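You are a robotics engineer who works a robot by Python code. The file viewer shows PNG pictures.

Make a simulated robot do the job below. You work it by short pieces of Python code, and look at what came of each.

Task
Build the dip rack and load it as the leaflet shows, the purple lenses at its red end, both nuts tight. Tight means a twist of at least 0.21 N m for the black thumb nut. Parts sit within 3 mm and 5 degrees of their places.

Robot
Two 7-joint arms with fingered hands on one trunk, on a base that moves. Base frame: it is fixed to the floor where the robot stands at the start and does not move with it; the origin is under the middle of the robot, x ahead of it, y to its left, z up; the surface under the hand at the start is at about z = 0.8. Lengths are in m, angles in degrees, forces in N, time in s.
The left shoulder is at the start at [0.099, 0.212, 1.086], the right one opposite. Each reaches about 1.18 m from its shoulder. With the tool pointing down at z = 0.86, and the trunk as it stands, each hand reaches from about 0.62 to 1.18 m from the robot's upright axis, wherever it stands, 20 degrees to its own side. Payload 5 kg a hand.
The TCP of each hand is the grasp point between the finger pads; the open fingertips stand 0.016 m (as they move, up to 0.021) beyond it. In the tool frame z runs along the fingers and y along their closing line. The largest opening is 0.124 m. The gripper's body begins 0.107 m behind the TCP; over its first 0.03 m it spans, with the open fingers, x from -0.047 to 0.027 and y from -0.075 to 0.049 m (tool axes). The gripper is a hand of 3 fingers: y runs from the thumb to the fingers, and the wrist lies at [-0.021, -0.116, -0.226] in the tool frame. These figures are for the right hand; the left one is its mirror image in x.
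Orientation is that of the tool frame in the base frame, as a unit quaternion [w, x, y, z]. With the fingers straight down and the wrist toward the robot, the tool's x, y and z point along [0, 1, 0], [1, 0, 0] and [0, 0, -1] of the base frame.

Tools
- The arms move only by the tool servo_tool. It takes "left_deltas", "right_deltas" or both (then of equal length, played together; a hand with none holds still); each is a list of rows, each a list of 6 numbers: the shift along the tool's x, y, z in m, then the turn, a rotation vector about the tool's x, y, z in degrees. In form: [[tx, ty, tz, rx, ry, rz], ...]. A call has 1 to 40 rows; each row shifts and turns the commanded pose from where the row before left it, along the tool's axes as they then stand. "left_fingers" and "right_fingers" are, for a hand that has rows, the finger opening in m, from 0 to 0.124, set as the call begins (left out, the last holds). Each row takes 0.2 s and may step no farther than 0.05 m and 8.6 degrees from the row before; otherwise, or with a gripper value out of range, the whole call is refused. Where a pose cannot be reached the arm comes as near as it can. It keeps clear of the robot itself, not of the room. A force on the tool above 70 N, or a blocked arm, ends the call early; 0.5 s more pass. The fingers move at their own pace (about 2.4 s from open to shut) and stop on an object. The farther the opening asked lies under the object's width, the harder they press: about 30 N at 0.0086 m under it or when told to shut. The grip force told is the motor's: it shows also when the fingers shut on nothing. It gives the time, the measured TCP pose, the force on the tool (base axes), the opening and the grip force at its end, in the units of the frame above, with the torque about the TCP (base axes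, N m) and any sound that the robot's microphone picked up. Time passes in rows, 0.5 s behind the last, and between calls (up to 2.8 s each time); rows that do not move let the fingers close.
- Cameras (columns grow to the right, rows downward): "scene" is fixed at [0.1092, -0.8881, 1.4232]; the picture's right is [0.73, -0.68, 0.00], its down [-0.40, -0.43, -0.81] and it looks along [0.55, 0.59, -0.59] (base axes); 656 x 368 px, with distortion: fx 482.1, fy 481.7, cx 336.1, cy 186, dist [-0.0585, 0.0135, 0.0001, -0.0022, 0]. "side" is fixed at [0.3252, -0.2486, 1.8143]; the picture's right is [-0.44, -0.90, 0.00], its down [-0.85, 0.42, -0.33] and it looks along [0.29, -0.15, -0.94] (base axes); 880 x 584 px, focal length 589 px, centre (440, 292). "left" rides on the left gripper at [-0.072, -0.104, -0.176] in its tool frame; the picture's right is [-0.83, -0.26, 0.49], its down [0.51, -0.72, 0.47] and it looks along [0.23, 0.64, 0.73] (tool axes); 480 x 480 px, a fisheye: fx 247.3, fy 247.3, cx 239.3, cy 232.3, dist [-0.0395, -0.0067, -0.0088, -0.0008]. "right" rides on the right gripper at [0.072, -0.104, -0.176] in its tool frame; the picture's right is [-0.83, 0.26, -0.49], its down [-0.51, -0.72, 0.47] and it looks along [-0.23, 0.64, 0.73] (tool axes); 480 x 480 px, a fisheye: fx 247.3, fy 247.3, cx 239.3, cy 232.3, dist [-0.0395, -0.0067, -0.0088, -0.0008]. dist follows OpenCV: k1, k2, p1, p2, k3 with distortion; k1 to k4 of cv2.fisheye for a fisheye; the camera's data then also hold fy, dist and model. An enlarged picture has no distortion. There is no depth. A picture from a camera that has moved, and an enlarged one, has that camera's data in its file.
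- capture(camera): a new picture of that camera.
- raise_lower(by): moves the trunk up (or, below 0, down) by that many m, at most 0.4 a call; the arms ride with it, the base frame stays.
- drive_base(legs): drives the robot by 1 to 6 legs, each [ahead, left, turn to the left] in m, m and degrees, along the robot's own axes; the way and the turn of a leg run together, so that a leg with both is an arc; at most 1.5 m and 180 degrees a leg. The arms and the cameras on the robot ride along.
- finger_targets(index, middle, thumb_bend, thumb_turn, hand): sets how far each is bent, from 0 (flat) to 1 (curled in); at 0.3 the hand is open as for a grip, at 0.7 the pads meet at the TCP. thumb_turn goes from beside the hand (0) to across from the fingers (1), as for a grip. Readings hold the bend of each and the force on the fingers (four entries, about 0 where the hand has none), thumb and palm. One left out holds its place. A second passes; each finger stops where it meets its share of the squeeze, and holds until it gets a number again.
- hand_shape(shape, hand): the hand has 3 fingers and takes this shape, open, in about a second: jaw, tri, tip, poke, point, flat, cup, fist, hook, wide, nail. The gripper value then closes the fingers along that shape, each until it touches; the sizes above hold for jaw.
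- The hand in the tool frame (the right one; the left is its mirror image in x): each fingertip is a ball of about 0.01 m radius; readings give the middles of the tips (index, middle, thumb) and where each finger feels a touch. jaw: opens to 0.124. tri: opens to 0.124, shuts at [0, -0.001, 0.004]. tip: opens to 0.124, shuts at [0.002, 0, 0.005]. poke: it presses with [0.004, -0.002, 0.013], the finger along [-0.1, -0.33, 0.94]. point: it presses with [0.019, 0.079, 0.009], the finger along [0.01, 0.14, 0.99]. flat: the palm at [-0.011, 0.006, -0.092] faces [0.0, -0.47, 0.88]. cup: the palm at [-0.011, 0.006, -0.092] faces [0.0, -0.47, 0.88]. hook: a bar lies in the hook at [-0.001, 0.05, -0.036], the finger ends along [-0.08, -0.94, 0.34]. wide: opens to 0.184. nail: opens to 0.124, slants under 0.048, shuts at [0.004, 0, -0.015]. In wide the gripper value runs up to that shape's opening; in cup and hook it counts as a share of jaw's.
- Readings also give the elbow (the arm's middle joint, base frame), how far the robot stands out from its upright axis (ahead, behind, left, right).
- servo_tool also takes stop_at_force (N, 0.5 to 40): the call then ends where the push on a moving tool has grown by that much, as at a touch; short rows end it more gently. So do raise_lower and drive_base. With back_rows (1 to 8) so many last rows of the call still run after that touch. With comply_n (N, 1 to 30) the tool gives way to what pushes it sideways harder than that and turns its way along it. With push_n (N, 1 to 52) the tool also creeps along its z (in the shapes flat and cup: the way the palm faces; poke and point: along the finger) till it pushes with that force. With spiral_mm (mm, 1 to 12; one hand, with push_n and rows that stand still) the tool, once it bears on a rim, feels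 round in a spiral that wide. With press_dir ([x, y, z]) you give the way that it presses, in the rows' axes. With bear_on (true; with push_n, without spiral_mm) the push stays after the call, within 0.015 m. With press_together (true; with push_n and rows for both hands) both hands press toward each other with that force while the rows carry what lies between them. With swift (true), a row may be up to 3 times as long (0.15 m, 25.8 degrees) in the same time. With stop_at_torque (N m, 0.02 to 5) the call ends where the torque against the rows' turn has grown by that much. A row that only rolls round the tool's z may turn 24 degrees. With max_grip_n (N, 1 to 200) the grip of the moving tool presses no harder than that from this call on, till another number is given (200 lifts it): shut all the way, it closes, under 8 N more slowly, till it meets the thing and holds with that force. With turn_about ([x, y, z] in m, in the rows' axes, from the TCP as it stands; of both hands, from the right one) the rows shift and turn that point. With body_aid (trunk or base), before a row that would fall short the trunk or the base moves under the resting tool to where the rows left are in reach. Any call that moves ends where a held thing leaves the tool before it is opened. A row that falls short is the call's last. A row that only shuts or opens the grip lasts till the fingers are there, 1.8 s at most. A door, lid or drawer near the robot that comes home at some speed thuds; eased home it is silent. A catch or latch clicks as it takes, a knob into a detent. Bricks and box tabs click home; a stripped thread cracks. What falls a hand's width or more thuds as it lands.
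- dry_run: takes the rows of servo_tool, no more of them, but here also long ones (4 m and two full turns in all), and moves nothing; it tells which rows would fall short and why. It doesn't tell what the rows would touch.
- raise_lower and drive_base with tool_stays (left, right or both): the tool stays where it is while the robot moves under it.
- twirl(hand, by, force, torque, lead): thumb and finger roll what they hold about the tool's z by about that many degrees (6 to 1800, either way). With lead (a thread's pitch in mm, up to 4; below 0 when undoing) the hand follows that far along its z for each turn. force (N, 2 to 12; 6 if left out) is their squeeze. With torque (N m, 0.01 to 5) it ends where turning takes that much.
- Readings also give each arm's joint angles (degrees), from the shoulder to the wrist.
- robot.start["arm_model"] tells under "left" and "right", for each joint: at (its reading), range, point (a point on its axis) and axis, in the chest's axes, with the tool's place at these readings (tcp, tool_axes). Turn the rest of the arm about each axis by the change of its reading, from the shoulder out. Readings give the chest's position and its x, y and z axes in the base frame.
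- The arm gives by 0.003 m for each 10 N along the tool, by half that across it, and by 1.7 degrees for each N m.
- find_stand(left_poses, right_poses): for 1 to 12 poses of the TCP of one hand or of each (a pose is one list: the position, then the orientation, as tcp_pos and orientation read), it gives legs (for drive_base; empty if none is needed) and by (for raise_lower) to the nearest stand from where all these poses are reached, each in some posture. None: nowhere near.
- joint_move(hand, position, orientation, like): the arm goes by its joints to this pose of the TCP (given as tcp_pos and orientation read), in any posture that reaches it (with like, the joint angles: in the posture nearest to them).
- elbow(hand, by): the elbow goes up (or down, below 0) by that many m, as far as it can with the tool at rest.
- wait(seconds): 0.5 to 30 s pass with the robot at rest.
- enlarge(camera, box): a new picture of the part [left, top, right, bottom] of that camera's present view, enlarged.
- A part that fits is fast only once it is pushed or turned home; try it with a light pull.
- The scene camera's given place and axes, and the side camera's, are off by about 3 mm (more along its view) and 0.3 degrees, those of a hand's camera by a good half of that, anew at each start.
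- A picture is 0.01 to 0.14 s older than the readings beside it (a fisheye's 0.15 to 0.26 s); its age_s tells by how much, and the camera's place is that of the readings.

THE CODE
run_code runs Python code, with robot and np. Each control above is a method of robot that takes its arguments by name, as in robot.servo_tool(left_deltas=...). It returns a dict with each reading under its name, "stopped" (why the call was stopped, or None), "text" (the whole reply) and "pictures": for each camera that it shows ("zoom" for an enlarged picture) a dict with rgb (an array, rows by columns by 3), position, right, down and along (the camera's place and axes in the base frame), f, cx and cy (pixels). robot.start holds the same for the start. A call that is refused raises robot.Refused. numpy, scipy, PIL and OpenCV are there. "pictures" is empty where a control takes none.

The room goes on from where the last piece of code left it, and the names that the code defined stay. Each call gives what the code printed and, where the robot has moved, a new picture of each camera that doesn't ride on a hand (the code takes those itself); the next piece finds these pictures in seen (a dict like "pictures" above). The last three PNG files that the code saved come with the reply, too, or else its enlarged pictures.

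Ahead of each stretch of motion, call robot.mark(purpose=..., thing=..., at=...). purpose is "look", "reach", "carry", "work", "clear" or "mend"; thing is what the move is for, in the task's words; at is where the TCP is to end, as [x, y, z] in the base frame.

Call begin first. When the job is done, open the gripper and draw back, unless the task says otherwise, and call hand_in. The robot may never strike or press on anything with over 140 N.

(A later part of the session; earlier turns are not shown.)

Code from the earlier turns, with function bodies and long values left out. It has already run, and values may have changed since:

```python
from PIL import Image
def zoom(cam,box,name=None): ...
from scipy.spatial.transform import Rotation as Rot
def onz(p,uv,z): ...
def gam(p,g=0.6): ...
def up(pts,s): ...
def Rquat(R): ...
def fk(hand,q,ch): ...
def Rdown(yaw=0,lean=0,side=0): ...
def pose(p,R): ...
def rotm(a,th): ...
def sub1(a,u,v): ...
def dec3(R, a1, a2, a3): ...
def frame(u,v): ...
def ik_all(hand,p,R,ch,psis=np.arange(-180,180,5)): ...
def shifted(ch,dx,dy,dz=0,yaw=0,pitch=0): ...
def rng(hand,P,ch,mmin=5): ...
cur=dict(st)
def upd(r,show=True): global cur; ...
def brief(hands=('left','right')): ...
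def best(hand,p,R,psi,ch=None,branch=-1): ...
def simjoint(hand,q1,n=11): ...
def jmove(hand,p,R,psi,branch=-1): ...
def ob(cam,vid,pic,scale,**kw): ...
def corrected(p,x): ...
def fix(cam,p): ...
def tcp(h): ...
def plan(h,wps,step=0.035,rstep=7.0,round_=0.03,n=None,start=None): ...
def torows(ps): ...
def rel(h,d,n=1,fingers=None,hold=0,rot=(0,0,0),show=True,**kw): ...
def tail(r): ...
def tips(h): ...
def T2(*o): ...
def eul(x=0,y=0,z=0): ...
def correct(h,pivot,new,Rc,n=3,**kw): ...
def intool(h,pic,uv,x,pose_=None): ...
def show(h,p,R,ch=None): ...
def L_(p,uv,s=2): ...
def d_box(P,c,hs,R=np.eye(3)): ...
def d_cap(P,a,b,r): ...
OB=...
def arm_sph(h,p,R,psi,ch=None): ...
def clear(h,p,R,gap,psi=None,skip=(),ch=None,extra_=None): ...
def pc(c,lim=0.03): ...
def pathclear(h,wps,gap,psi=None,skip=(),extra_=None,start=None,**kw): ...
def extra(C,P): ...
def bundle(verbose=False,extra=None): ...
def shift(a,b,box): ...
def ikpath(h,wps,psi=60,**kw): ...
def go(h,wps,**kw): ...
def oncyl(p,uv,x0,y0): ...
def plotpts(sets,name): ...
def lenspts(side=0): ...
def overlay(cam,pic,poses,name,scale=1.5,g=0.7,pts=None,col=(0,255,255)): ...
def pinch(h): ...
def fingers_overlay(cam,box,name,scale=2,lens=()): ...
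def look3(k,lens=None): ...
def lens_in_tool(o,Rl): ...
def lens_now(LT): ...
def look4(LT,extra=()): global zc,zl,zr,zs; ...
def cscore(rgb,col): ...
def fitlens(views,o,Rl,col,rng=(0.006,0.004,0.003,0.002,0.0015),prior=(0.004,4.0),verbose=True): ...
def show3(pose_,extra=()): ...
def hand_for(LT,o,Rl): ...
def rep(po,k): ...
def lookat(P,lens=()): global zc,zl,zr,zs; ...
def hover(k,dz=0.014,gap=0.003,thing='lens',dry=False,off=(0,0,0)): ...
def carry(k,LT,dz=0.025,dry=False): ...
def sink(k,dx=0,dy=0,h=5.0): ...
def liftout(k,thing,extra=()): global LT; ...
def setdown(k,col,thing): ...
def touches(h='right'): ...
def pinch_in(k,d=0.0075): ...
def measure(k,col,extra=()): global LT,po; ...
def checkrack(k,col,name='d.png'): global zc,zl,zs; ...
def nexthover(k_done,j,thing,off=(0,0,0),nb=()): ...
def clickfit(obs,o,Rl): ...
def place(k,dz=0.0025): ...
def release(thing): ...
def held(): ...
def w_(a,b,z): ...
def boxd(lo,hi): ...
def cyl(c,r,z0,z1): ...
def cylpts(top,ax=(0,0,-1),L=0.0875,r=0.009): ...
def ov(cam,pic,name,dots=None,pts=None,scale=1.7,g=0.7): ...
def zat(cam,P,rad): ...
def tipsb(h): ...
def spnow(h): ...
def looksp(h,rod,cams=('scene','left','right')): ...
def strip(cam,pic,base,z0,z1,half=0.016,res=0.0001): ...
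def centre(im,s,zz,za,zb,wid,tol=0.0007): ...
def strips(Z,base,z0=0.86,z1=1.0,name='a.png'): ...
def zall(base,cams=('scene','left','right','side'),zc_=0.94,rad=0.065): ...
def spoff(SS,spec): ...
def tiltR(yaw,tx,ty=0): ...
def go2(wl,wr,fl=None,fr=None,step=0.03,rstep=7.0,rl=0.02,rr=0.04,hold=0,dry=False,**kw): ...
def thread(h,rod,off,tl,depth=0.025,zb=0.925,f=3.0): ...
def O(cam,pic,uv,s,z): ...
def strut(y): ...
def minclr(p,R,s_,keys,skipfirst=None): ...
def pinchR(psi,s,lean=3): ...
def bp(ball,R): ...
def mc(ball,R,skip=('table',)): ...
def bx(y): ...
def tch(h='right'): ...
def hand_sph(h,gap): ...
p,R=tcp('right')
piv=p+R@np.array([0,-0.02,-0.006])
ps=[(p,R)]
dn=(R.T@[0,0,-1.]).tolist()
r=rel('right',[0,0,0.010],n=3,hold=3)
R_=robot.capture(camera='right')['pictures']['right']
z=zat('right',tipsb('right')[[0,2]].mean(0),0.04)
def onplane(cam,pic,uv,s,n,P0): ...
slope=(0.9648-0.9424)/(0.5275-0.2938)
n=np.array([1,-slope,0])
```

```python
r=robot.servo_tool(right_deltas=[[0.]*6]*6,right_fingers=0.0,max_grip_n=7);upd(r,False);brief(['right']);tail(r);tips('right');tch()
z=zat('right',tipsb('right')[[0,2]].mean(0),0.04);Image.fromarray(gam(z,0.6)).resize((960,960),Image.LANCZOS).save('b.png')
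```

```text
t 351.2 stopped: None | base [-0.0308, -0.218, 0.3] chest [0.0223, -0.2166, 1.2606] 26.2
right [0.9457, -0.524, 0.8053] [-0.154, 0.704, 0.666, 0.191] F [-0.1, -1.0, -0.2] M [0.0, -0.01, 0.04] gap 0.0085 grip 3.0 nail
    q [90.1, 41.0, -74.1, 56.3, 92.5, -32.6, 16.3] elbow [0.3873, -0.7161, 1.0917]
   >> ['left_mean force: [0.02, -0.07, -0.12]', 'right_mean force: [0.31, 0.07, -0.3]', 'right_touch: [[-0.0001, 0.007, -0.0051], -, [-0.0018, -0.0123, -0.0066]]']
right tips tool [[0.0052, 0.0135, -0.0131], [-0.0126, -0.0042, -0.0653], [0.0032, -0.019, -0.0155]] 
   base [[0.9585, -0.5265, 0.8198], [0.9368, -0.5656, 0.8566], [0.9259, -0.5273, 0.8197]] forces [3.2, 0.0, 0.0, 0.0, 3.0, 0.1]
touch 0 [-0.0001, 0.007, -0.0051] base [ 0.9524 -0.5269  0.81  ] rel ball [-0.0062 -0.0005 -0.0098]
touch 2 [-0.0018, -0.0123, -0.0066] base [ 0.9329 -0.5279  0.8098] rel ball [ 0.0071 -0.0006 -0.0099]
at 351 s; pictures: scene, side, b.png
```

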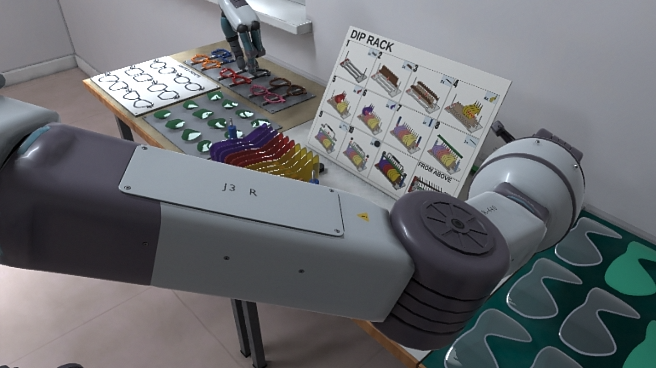

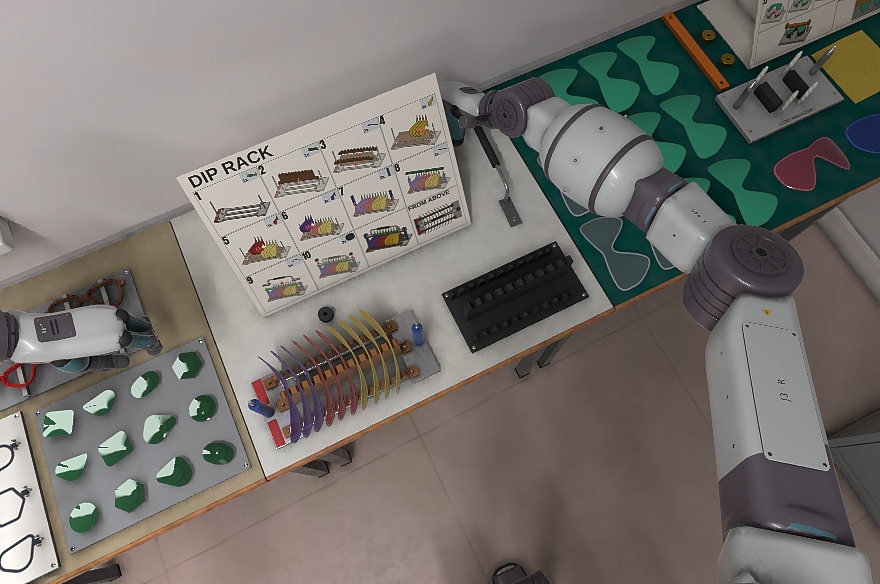

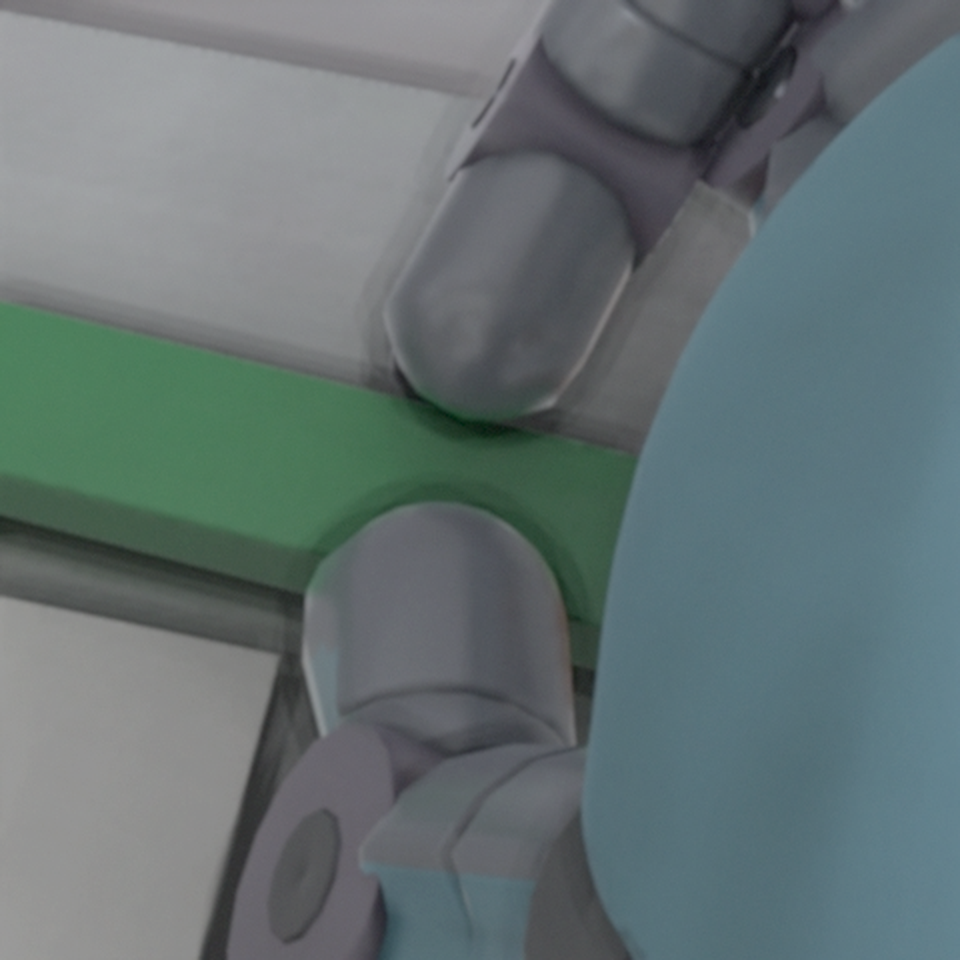

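```python
r=robot.servo_tool(right_deltas=[[0.]*6]*5,right_fingers=0.004,max_grip_n=8);upd(r,False);brief(['right']);tail(r);tips('right');tch()
z=zat('right',tipsb('right')[[0,2]].mean(0),0.04);Image.fromarray(gam(z,0.6)).resize((960,960),Image.LANCZOS).save('b.png')
```

```text
t 352.4 stopped: None | base [-0.0308, -0.218, 0.3] chest [0.0223, -0.2165, 1.2606] 26.2
right [0.9457, -0.524, 0.8053] [-0.154, 0.704, 0.666, 0.191] F [0.0, -0.3, -1.4] M [0.01, -0.03, 0.02] gap 0.0085 grip 3.8 nail
    q [90.1, 41.0, -74.1, 56.3, 92.5, -32.6, 16.3] elbow [0.3873, -0.7161, 1.0917]
   >> ['left_mean force: [-0.1, -0.04, -0.16]', 'right_mean force: [0.1, -0.05, -0.4]', 'right_touch: [[0.0, 0.0061, -0.006], -, [-0.002, -0.0125, -0.0066]]']
right tips tool [[0.0052, 0.0135, -0.0131], [-0.0129, -0.0039, -0.0659], [0.0032, -0.019, -0.0155]] 
   base [[0.9585, -0.5265, 0.8198], [0.9371, -0.5662, 0.857], [0.9259, -0.5273, 0.8197]] forces [3.3, 0.1, 0.0, 0.0, 3.0, 0.0]
touch 0 [0.0, 0.0061, -0.006] base [ 0.9514 -0.5272  0.8108] rel ball [-0.0071 -0.0007 -0.009 ]
touch 2 [-0.002, -0.0125, -0.0066] base [ 0.9327 -0.5281  0.8097] rel ball [ 0.0068 -0.0008 -0.0101]
at 352 s; pictures: scene, side, b.png
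```

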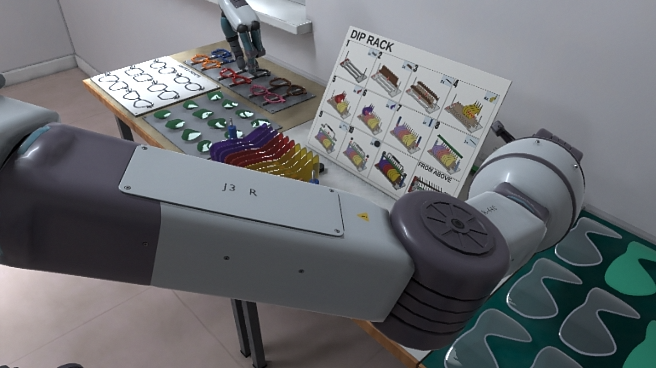

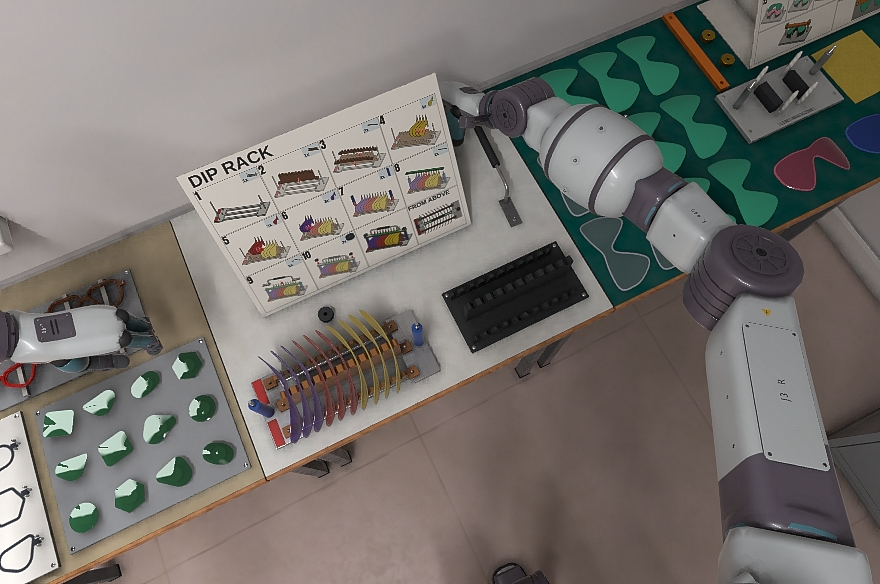

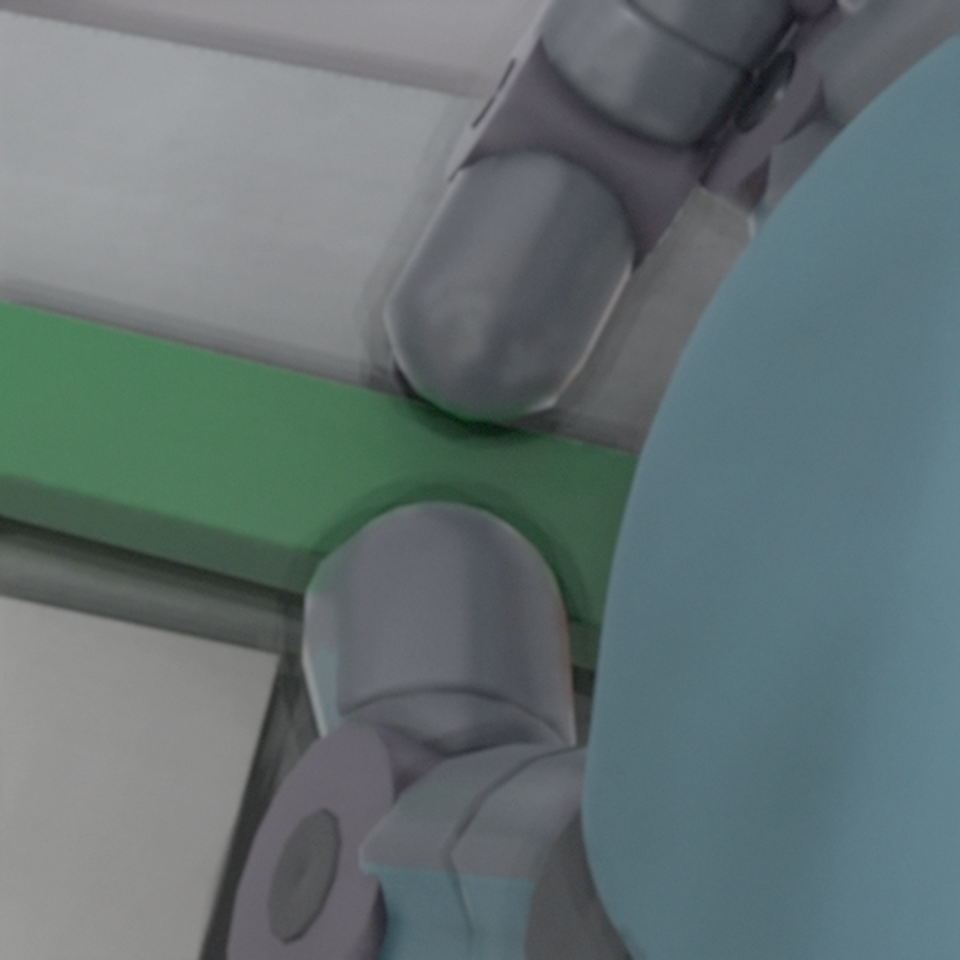

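```python
PN=np.array([-0.001,-0.003,-0.0063]);LF,LO=0.2405,0.0615
def barfr(dl,psi=0,rho=0):
    B=eul(0,0,psi)@eul(-dl,0,0)      # columns: w,u,t
    u=B[:,1];return Rot.from_rotvec(-np.radians(rho)*u).as_matrix()@B
def handR(B,al):
    w,u,t=B.T;c,s=np.cos(np.radians(al)),np.sin(np.radians(al))
    return np.stack([u*c+t*s,w,-t*c+u*s],1)
def barsph(P,B):
    w,u,t=B.T
    return np.array([np.r_[P+u*a+w*b-t*0.001,0.004] for a in np.linspace(-LO+0.003,LF-0.003,31) for b in(-0.0055,0.0055)])
def zp(dl): return 0.8005+LF*np.sin(np.radians(dl))+0.0045*np.cos(np.radians(dl))
def ev(P,dl,al,psi=0,rho=0,arm=60):
    B=barfr(dl,psi,rho);R=handR(B,al);p=np.array(P)-R@PN
    c=clear('right',p,R,0.014,arm,skip=('tall','rods','spL','spR'));b=barsph(np.array(P),B)
    for k in ('handle','leaflet','strutR','wall','foot'): c['bar-'+k]=((OB[k](b[:,:3])-b[:,3]).min(),'')
    m=best('right',p,R,arm)
    return c,(m[2] if m else -99),(p,R)
p,R=tcp('right');Pn=p+R@PN;print(Pn, Rot.from_matrix(handR(barfr(1.3,-5.5),30).T@R).as_rotvec(degrees=True))
for al in (15,30):
  for rho in (0,30,60,90):
    for arm in (30,60,90):
        c,m,(p_,R_)=ev((0.935,-0.56,zp(90)+0.02),90,al,0,rho,arm)
        print(al,rho,arm,round(m),pc(c,0.04))
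```

```text
[ 0.9423 -0.5277  0.8103] [-1.0445 -0.3273 -2.5911]
15 0 30 32 leaflet -8(thumb1.8), strutR 8(palm2.5), wall 15(index2.0), bar-foot 37(), bar-handle 39()
15 0 60 24 leaflet -8(thumb1.8), strutR 8(palm2.5), wall 15(index2.0), bar-foot 37(), bar-handle 39()
15 0 90 22 leaflet -8(thumb1.8), strutR 8(palm2.5), wall 15(index2.0), bar-foot 37(), bar-handle 39()
15 30 30 43 leaflet 4(palm0.5), strutR 18(palm1.0), bar-foot 36(), bar-handle 37()
15 30 60 48 leaflet 4(palm0.5), strutR 18(palm1.0), bar-foot 36(), bar-handle 37()
15 30 90 47 leaflet 4(palm0.5), strutR 18(palm1.0), bar-foot 36(), bar-handle 37()
15 60 30 50 leaflet -9(index3.0), bar-foot 34(), bar-handle 35()
15 60 60 50 leaflet -9(index3.0), bar-foot 34(), bar-handle 35()
15 60 90 50 leaflet -9(index3.0), bar-foot 34(), bar-handle 35()
15 90 30 52 leaflet -10(index2.2), bar-foot 33(), bar-handle 35()
15 90 60 52 leaflet -10(index2.2), bar-foot 33(), bar-handle 35()
15 90 90 13 leaflet -10(index2.2), bar-foot 33(), bar-handle 35()
30 0 30 28 leaflet 3(thumb1.5), wall 15(index2.0), strutR 20(palm2.5), bar-foot 37(), bar-handle 39()
30 0 60 23 leaflet 3(thumb1.5), wall 15(index2.0), strutR 20(palm2.5), bar-foot 37(), bar-handle 39()
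30 0 90 26 leaflet 3(thumb1.5), wall 15(index2.0), strutR 20(palm2.5), bar-foot 37(), bar-handle 39()
30 30 30 45 leaflet 24(thumb2.8), strutR 36(palm1.2), bar-foot 36(), bar-handle 37()
30 30 60 46 leaflet 24(thumb2.8), strutR 36(palm1.2), bar-foot 36(), bar-handle 37()
30 30 90 51 leaflet 24(thumb2.8), strutR 36(palm1.2), bar-foot 36(), bar-handle 37()
30 60 30 51 leaflet 10(index3.0), bar-foot 34(), bar-handle 35()
30 60 60 54 leaflet 10(index3.0), bar-foot 34(), bar-handle 35()
30 60 90 54 leaflet 10(index3.0), bar-foot 34(), bar-handle 35()
30 90 30 50 leaflet 2(index2.2), bar-foot 33(), bar-handle 35()
30 90 60 65 leaflet 2(index2.2), bar-foot 33(), bar-handle 35()
30 90 90 36 leaflet 2(index2.2), bar-foot 33(), bar-handle 35()
at 352 s; pictures: none, as the robot has not moved
```

```python
from scipy.interpolate import PchipInterpolator as PI
KF=np.array([[1.3,0.9423,-0.5277,28.95,-2.9,0],[8,0.942,-0.529,34,-3,0],[15,0.942,-0.536,35,-3.5,0],[22,0.941,-0.556,32,-4,0],[35,0.940,-0.588,28,-4,0],[50,0.940,-0.602,28,-3,6],[65,0.940,-0.602,28,-2,16],[80,0.940,-0.588,29,-1,27],[90,0.940,-0.574,30,0,32]])
kf=PI(KF[:,0],KF[:,1:])
def liftpose(dl,dz=0,rep=False):
    x,y,al,psi,rho=kf(dl);c,m,pr=ev((x,y,zp(dl)+dz),dl,al,psi,rho)
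    if rep: print(round(dl),round(m),'far y %.3f'%(y+LF*np.cos(np.radians(dl))),pc(c,0.035))
    return pr
for dl in [1.3,4,8,12,15,18,22,28,35,42,50,58,65,72,80,85,90]: liftpose(dl,rep=True)
pr=liftpose(1.3);print(pr[0]-p,Rot.from_matrix(pr[1].T@R).as_rotvec(degrees=True))
```

```text
1 52 far y -0.287 leaflet 5(cam2.0), wall 8(index2.0), bar-foot 8(), table 11(index0.0), plate 14(thumb0.0), bar-handle 16(), bar-strutR 18(), handle 20(palm0.5)
4 54 far y -0.288 leaflet 8(cam2.0), wall 8(index2.0), bar-handle 15(), bar-foot 19(), bar-strutR 20(), table 23(index0.0), plate 24(thumb0.0), handle 30(palm0.2)
8 56 far y -0.291 wall 8(index2.0), leaflet 11(cam2.0), bar-handle 15(), bar-strutR 23()
12 58 far y -0.297 wall 8(index2.0), leaflet 14(cam2.0), bar-handle 16(), bar-strutR 26()
15 59 far y -0.304 wall 8(index2.0), leaflet 17(cam2.0), bar-handle 25(), bar-strutR 28()
18 59 far y -0.315 wall 8(index2.0), leaflet 22(cam2.0), bar-strutR 29()
22 56 far y -0.333 wall 9(index2.0), leaflet 27(cam2.0), bar-strutR 30()
28 50 far y -0.360 wall 9(index2.0), bar-strutR 30(), leaflet 33(cam2.0)
35 45 far y -0.391 wall 9(index2.0), bar-strutR 27()
42 43 far y -0.418 wall 10(index2.0), bar-strutR 22(), leaflet 31(thumb3.0)
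50 42 far y -0.447 wall 13(index2.0), bar-strutR 27(), leaflet 27(thumb3.0)
58 42 far y -0.475 wall 17(index2.0), leaflet 23(thumb3.0)
65 44 far y -0.500 wall 21(index2.0), leaflet 23(thumb3.0)
72 46 far y -0.523 leaflet 21(thumb3.0), wall 27(index2.0)
80 48 far y -0.546 leaflet 18(thumb3.0), wall 33(index2.0)
85 49 far y -0.561 leaflet 15(thumb3.0), bar-foot 29(), bar-handle 32()
90 50 far y -0.574 leaflet 11(palm0.5), bar-foot 16(), bar-handle 23()
[-0.0002 -0.      0.    ] [-2.2886  0.6737 -0.286 ]
at 352 s; pictures: none, as the robot has not moved
```

```python
p,R=tcp('right');CC=liftpose(1.3)[1].T@R
def LP(dl,dz=0):
    p_,R_=liftpose(dl,dz);P=p_+R_@PN;R2=R_@CC;return P-R2@PN,R2
ds=[2,3.5,5.5,8,10.5,13,15.5,18,20,21.5,22]
ps=[(p,R)]+[LP(d) for d in ds]
for q in ps[::3]: print(pc(clear('right',*q,0.014,skip=('table',)),0.02))
r=robot.servo_tool(right_deltas=torows(ps)+[[0.]*6]*2);upd(r,False);brief(['right']);tail(r);tips('right');tch()
R_=robot.capture(camera='right')['pictures']['right'];ov('right',R_,'c.png',dots=barsph(tcp('right')[0]+tcp('right')[1]@PN,barfr(22,-5))[:,:3],scale=2)
z=zat('right',tipsb('right')[[0,2]].mean(0),0.04);Image.fromarray(gam(z,0.6)).resize((960,960),Image.LANCZOS).save('b.png')
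```

```text
leaflet 7(cam2.0), wall 10(index2.0), plate 14(thumb0.0), handle 18(palm0.5)
wall 10(index2.0), leaflet 13(cam2.0)
wall 10(index2.0), leaflet 19(cam2.0)
wall 10(index2.0)
t 355.1 stopped: None | base [-0.0308, -0.218, 0.3] chest [0.0225, -0.2166, 1.2602] 26.2
right [0.9437, -0.5548, 0.8878] [-0.05, 0.726, 0.681, 0.082] F [1.2, -0.3, -0.1] M [0.01, -0.02, 0.01] gap 0.009 grip 4.0 nail
    q [101.6, 44.5, -83.2, 65.9, 70.6, -43.3, 34.3] elbow [0.3943, -0.7365, 1.16]
   >> ['left_mean force: [-0.26, -0.05, 0.27]', 'right_mean force: [0.08, 0.29, -0.78]', 'right_touch: [[0.0003, 0.0061, -0.0061], -, [-0.0024, -0.0118, -0.0075]]']
right tips tool [[0.0057, 0.0127, -0.0142], [-0.0129, -0.0039, -0.0659], [0.0021, -0.0184, -0.016]] 
   base [[0.956, -0.5527, 0.9033], [0.9357, -0.5793, 0.9499], [0.9247, -0.5544, 0.9032]] forces [3.7, 0.0, 0.0, 0.0, 3.6, 0.0]
touch 0 [0.0003, 0.0061, -0.0061] base [ 0.9495 -0.556   0.8941] rel ball [-0.0065 -0.0034 -0.0092]
touch 2 [-0.0024, -0.0118, -0.0075] base [ 0.9314 -0.5577  0.8943] rel ball [ 0.0067 -0.0033 -0.0089]
at 355 s; pictures: scene, side, c.png, b.png
```

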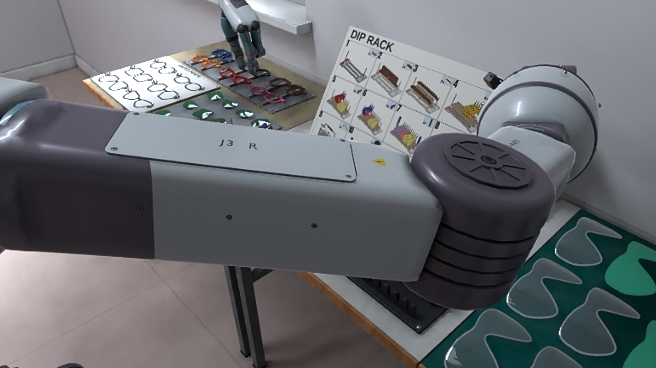

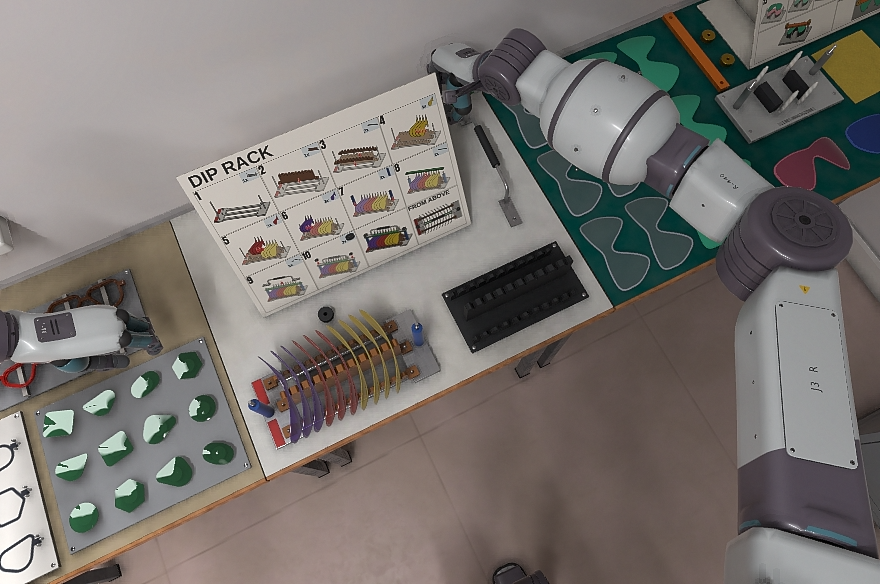

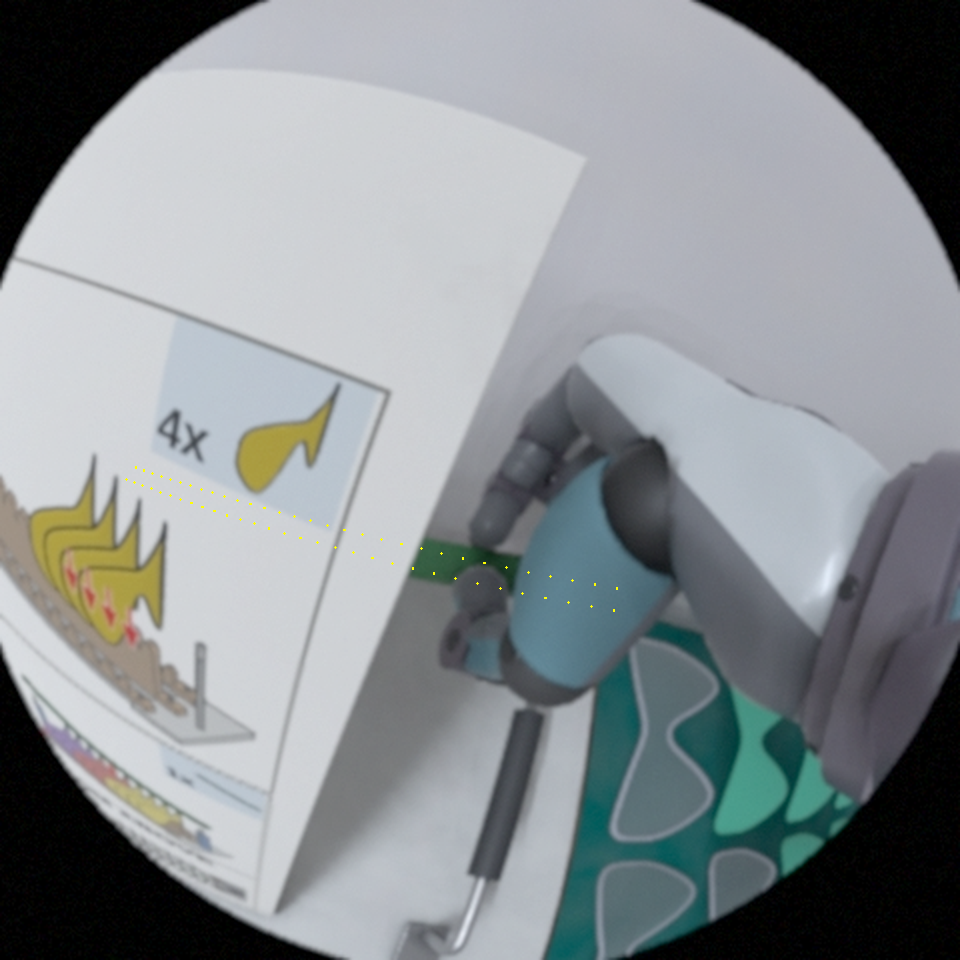

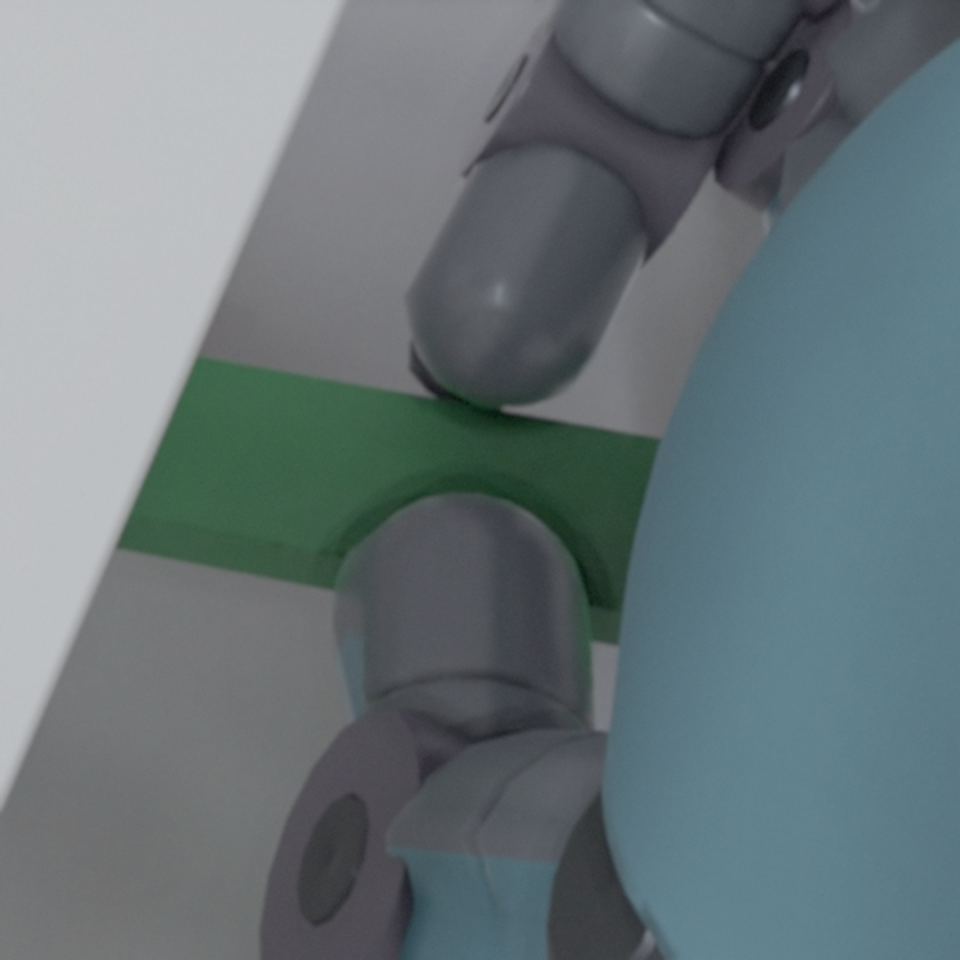

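```python
p,R=tcp('right');P0=p+R@PN;print(P0)
ps0=-5.0;d0=np.degrees(np.arcsin((P0[2]-0.8005-0.006)/LF));F=P0[:2]+LF*np.cos(np.radians(d0))*np.array([np.sin(np.radians(-ps0)),np.cos(np.radians(ps0))]);print(d0,F)
PK=np.array([[0,*P0],[0.3,0.926,-0.578,0.887],[0.65,0.9165,-0.610,0.882],[0.9,0.913,-0.636,0.880],[1,0.9125,-0.640,0.878]]);pk=PI(PK[:,0],PK[:,1:])
B0_=barfr(d0,ps0);CC=B0_.T@R
tt=np.linspace(0,1,101);TR=[]
for t in tt:
    P=pk(t);dl=np.degrees(np.arcsin((P[2]-0.8005-0.006)/LF));d=LF*np.cos(np.radians(dl));v=F-P[:2];v/=np.linalg.norm(v);F=P[:2]+v*d
    psi=-np.degrees(np.arctan2(v[0],v[1]));B=barfr(dl,psi);R2=B@CC;TR.append((P-R2@PN,R2,B,P,dl,psi,F.copy()))
for q in TR[::10]:
    b=barsph(q[3]-q[2][:,2]*0.002,q[2])
    print(q[3].round(3),round(q[4],1),round(q[5],1),q[6].round(3),pc(clear('right',q[0],q[1],0.014,60,skip=('table',)),0.025),'| bar',{k:round(1000*(OB[k](b[:,:3])-b[:,3]).min()) for k in('handle','strutR','plate')})
# the regrasp at the middle
B=barfr(15.6,TR[-1][5]);Pm=np.array([0.9125,-0.64,0.8717])+B[:,1]*0.0895-B[:,2]*0.003;print(Pm)
for al in (30,36,42,48):
    R2=handR(B,al);p2=Pm-R2@np.array([0.004,-0.002,-0.014])
    print(al,pc(clear('right',p2,R2,0.028,60,skip=('table',)),0.03))
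```

```text
[ 0.9403 -0.5567  0.8937]
21.25333302706756 [ 0.9599 -0.3334]
[ 0.94  -0.557  0.894] 21.3 -5.0 [ 0.96  -0.333] wall 11(index2.0) | bar {'handle': 46, 'strutR': 32, 'plate': 20}
[ 0.935 -0.563  0.891] 20.6 -6.2 [ 0.959 -0.339] wall 17(index2.0) | bar {'handle': 41, 'strutR': 29, 'plate': 19}
[ 0.93  -0.57   0.889] 20.0 -7.2 [ 0.958 -0.346] wall 22(index2.0) | bar {'handle': 36, 'strutR': 26, 'plate': 18}
[ 0.926 -0.578  0.887] 19.6 -8.0 [ 0.957 -0.354]  | bar {'handle': 31, 'strutR': 24, 'plate': 17}
[ 0.923 -0.586  0.885] 19.1 -8.5 [ 0.956 -0.362]  | bar {'handle': 26, 'strutR': 23, 'plate': 15}
[ 0.92  -0.596  0.884] 18.8 -8.9 [ 0.955 -0.371]  | bar {'handle': 22, 'strutR': 21, 'plate': 14}
[ 0.917 -0.605  0.883] 18.4 -9.1 [ 0.953 -0.38 ] handle 25(thumb0.0) | bar {'handle': 18, 'strutR': 20, 'plate': 12}
[ 0.916 -0.615  0.882] 18.2 -9.1 [ 0.952 -0.39 ] handle 24(thumb0.0) | bar {'handle': 14, 'strutR': 19, 'plate': 11}
[ 0.914 -0.627  0.881] 18.0 -9.0 [ 0.95  -0.401]  | bar {'handle': 9, 'strutR': 18, 'plate': 9}
[ 0.913 -0.636  0.88 ] 17.8 -9.0 [ 0.949 -0.41 ]  | bar {'handle': 6, 'strutR': 17, 'plate': 8}
[ 0.912 -0.64   0.878] 17.3 -8.9 [ 0.948 -0.413]  | bar {'handle': 3, 'strutR': 17, 'plate': 8}
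[ 0.9258 -0.5556  0.8447]
30 leaflet 12(cam2.0), handle 16(middle1.2), wall 21(index2.0)
36 handle 13(middle1.2), leaflet 20(cam2.0), wall 21(index2.0)
42 handle 10(middle1.2), wall 22(index2.0)
48 handle 8(middle1.2), wall 22(index2.0)
at 355 s; pictures: none, as the robot has not moved
```

```python
robot.mark(purpose='carry',thing='green bar',at=TR[-1][0].round(4).tolist())
wv=np.array([0.25,0.55,0.85,1,1,1,1,1,1,1,1,0.85,0.55,0.3]);ix=np.round(np.cumsum(wv)/wv.sum()*100).astype(int)
ps=[(p,R)]+[(TR[i][0],TR[i][1]) for i in ix]
r=robot.servo_tool(right_deltas=torows(ps)+[[0.]*6]*2);upd(r,False);brief(['right']);tail(r);tips('right');tch()
R_=robot.capture(camera='right')['pictures']['right'];ov('right',R_,'c.png',dots=barsph(tcp('right')[0]+tcp('right')[1]@PN,TR[-1][2])[:,:3],scale=2)
z=zat('right',tipsb('right')[[0,2]].mean(0)+[0,0.01,-0.01],0.045);Image.fromarray(gam(z,0.6)).resize((960,960),Image.LANCZOS).save('b.png')
```

```text
t 358.4 stopped: None | base [-0.0308, -0.218, 0.3] chest [0.0225, -0.2165, 1.2601] 26.2
right [0.9183, -0.6376, 0.8741] [-0.07, 0.747, 0.652, 0.112] F [0.5, -0.3, -0.3] M [-0.05, 0.0, -0.01] gap 0.0091 grip 3.5 nail
    q [99.1, 51.2, -82.4, 66.5, 77.0, -39.1, 31.0] elbow [0.3538, -0.7787, 1.1605]
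   >> ['left_mean force: [0.36, 0.04, -0.05]', 'right_mean force: [-0.14, 0.35, -0.46]', 'right_touch: [[0.0002, 0.0061, -0.0057], -, [-0.001, -0.012, -0.0063]]']
right tips tool [[0.0057, 0.0127, -0.0142], [-0.0129, -0.0039, -0.0659], [0.0041, -0.0198, -0.0167]] 
   base [[0.9305, -0.6375, 0.8898], [0.9078, -0.6659, 0.9342], [0.898, -0.6351, 0.8905]] forces [3.3, 0.0, 0.0, 0.0, 3.4, 0.0]
touch 0 [0.0002, 0.0061, -0.0057] base [ 0.9239 -0.6397  0.8799] rel ball [-0.0066 -0.0022 -0.0099]
touch 2 [-0.001, -0.012, -0.0063] base [ 0.9058 -0.6385  0.8794] rel ball [ 0.0079 -0.0034 -0.011 ]
at 358 s; pictures: scene, side, c.png, b.png
```

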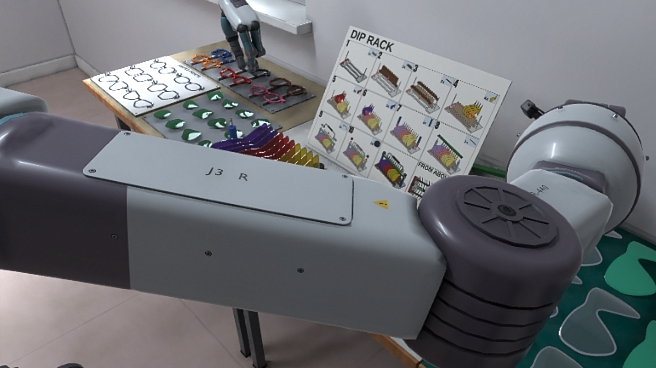

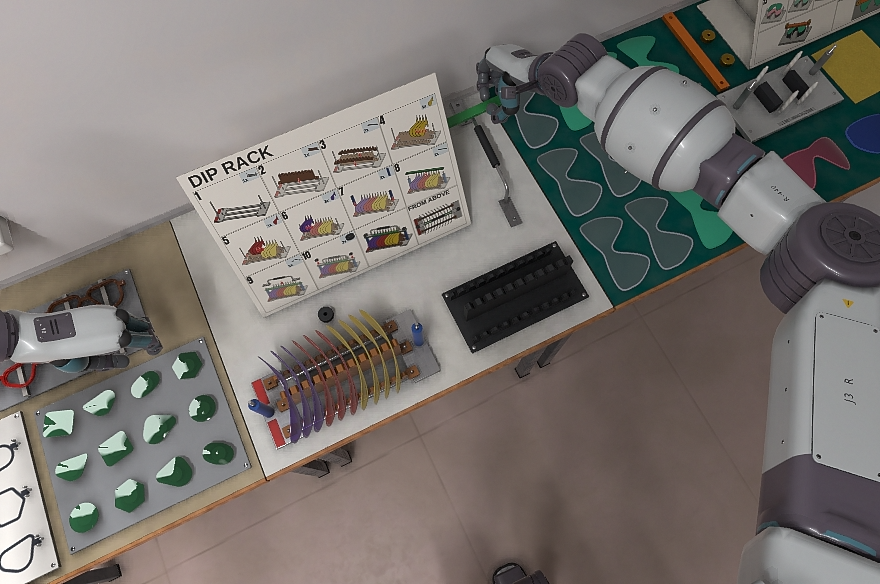

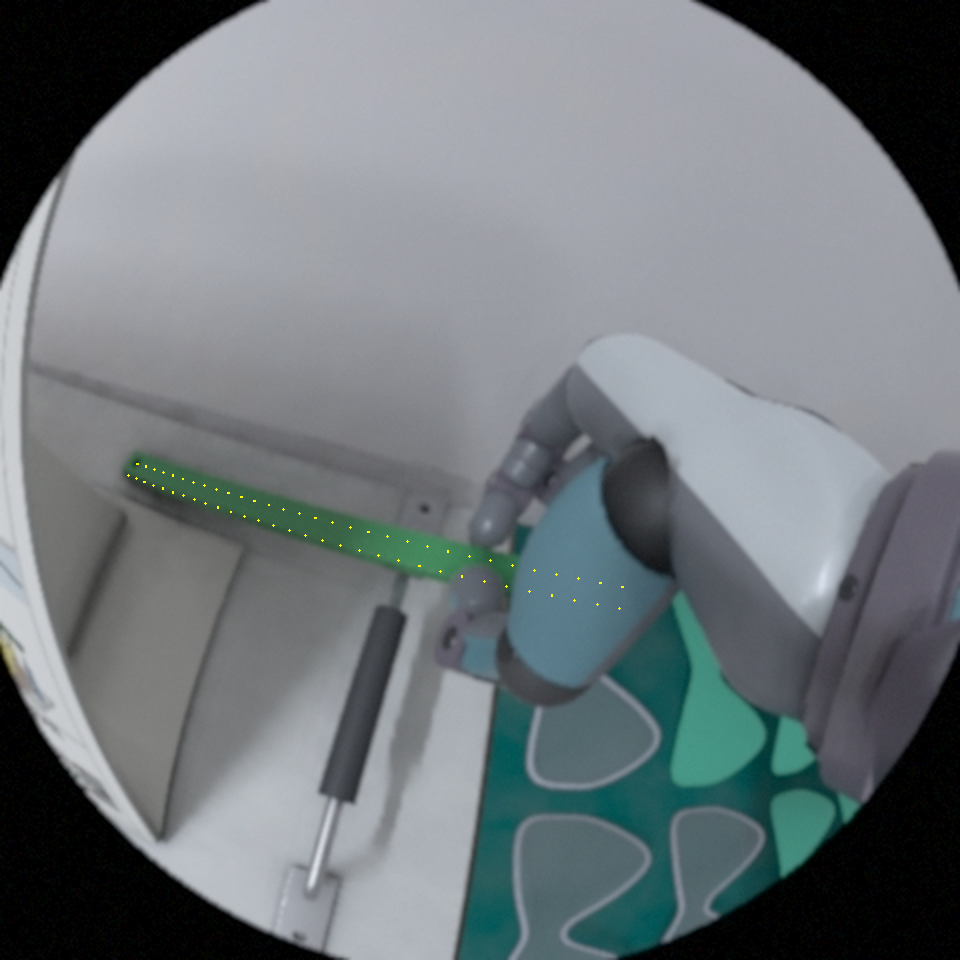

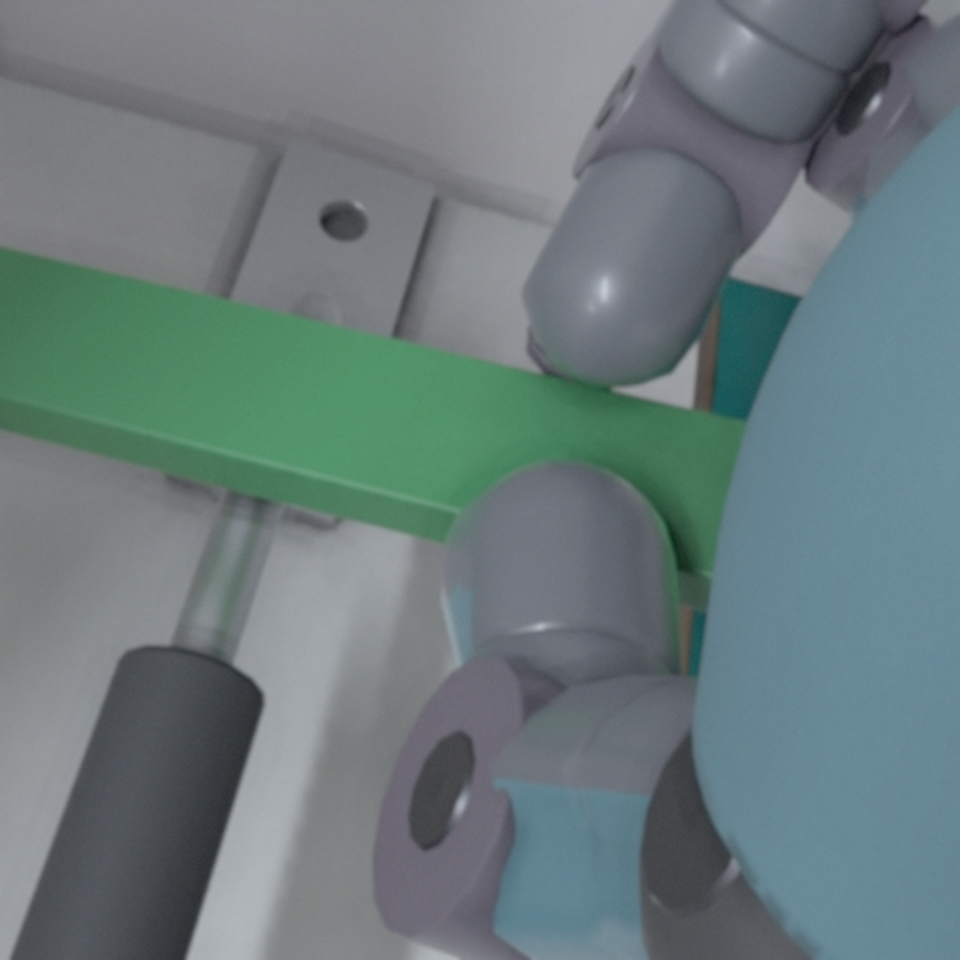

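```python
r=rel('right',[-0.002,0,-0.0065],n=3,hold=1);tips('right')
r=robot.servo_tool(right_deltas=[[0.]*6]*3,right_fingers=0.028);upd(r,False);brief(['right']);tail(r);tips('right');tch()
R_=robot.capture(camera='right')['pictures']['right'];ov('right',R_,'c.png',dots=barsph(tcp('right')[0]+tcp('right')[1]@PN,barfr(15.6,-8.9))[:,:3],scale=2)
z=zat('right',tipsb('right')[[0,2]].mean(0)+[0,0.01,-0.01],0.045);Image.fromarray(gam(z,0.6)).resize((960,960),Image.LANCZOS).save('b.png')
z2=zoom('side',[430,60,530,160],'a.png')
```

```text
t 359.5 stopped: None | base [-0.0308, -0.218, 0.3] chest [0.0224, -0.2165, 1.2601] 26.2
right [0.9153, -0.6393, 0.8682] [-0.071, 0.747, 0.652, 0.111] F [0.2, 0.3, 0.5] M [-0.02, 0.0, -0.04] gap 0.0093 grip 3.4 nail
    q [98.6, 51.4, -82.3, 66.6, 76.8, -38.6, 31.1] elbow [0.3539, -0.7777, 1.156]
   >> ['right_touch: [[0.0005, 0.0064, -0.0063], -, [-0.0016, -0.0123, -0.006]]']
right tips tool [[0.0057, 0.0127, -0.0142], [-0.0129, -0.0039, -0.0659], [0.0038, -0.0195, -0.0165]] 
   base [[0.9275, -0.6392, 0.8839], [0.905, -0.6676, 0.9283], [0.8953, -0.6371, 0.8844]] forces [4.1, 0.1, 0.0, 0.0, 3.9, 0.1]
t 361.1 stopped: None | base [-0.0308, -0.218, 0.3] chest [0.0224, -0.2165, 1.2601] 26.2
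right [0.9153, -0.6393, 0.8681] [-0.071, 0.747, 0.652, 0.111] F [-0.3, 0.0, -0.6] M [0.03, 0.02, -0.01] gap 0.0291 grip 0.1 nail
    q [98.5, 51.4, -82.3, 66.6, 76.8, -38.6, 31.1] elbow [0.3539, -0.7777, 1.156]
   >> ['left_mean force: [0.01, -0.07, 0.12]', 'right_mean force: [0.21, -0.01, -0.07]']
right tips tool [[0.0041, 0.0241, -0.0155], [-0.0125, -0.0032, -0.057], [0.0027, -0.0246, -0.0161]] 
   base [[0.9385, -0.6426, 0.8851], [0.9064, -0.6651, 0.9198], [0.8901, -0.6373, 0.8834]] forces [0.1, 0.0, 0.1, 0.1, 0.0, 0.0]
at 361 s; pictures: scene, side, c.png, b.png, a.png
```

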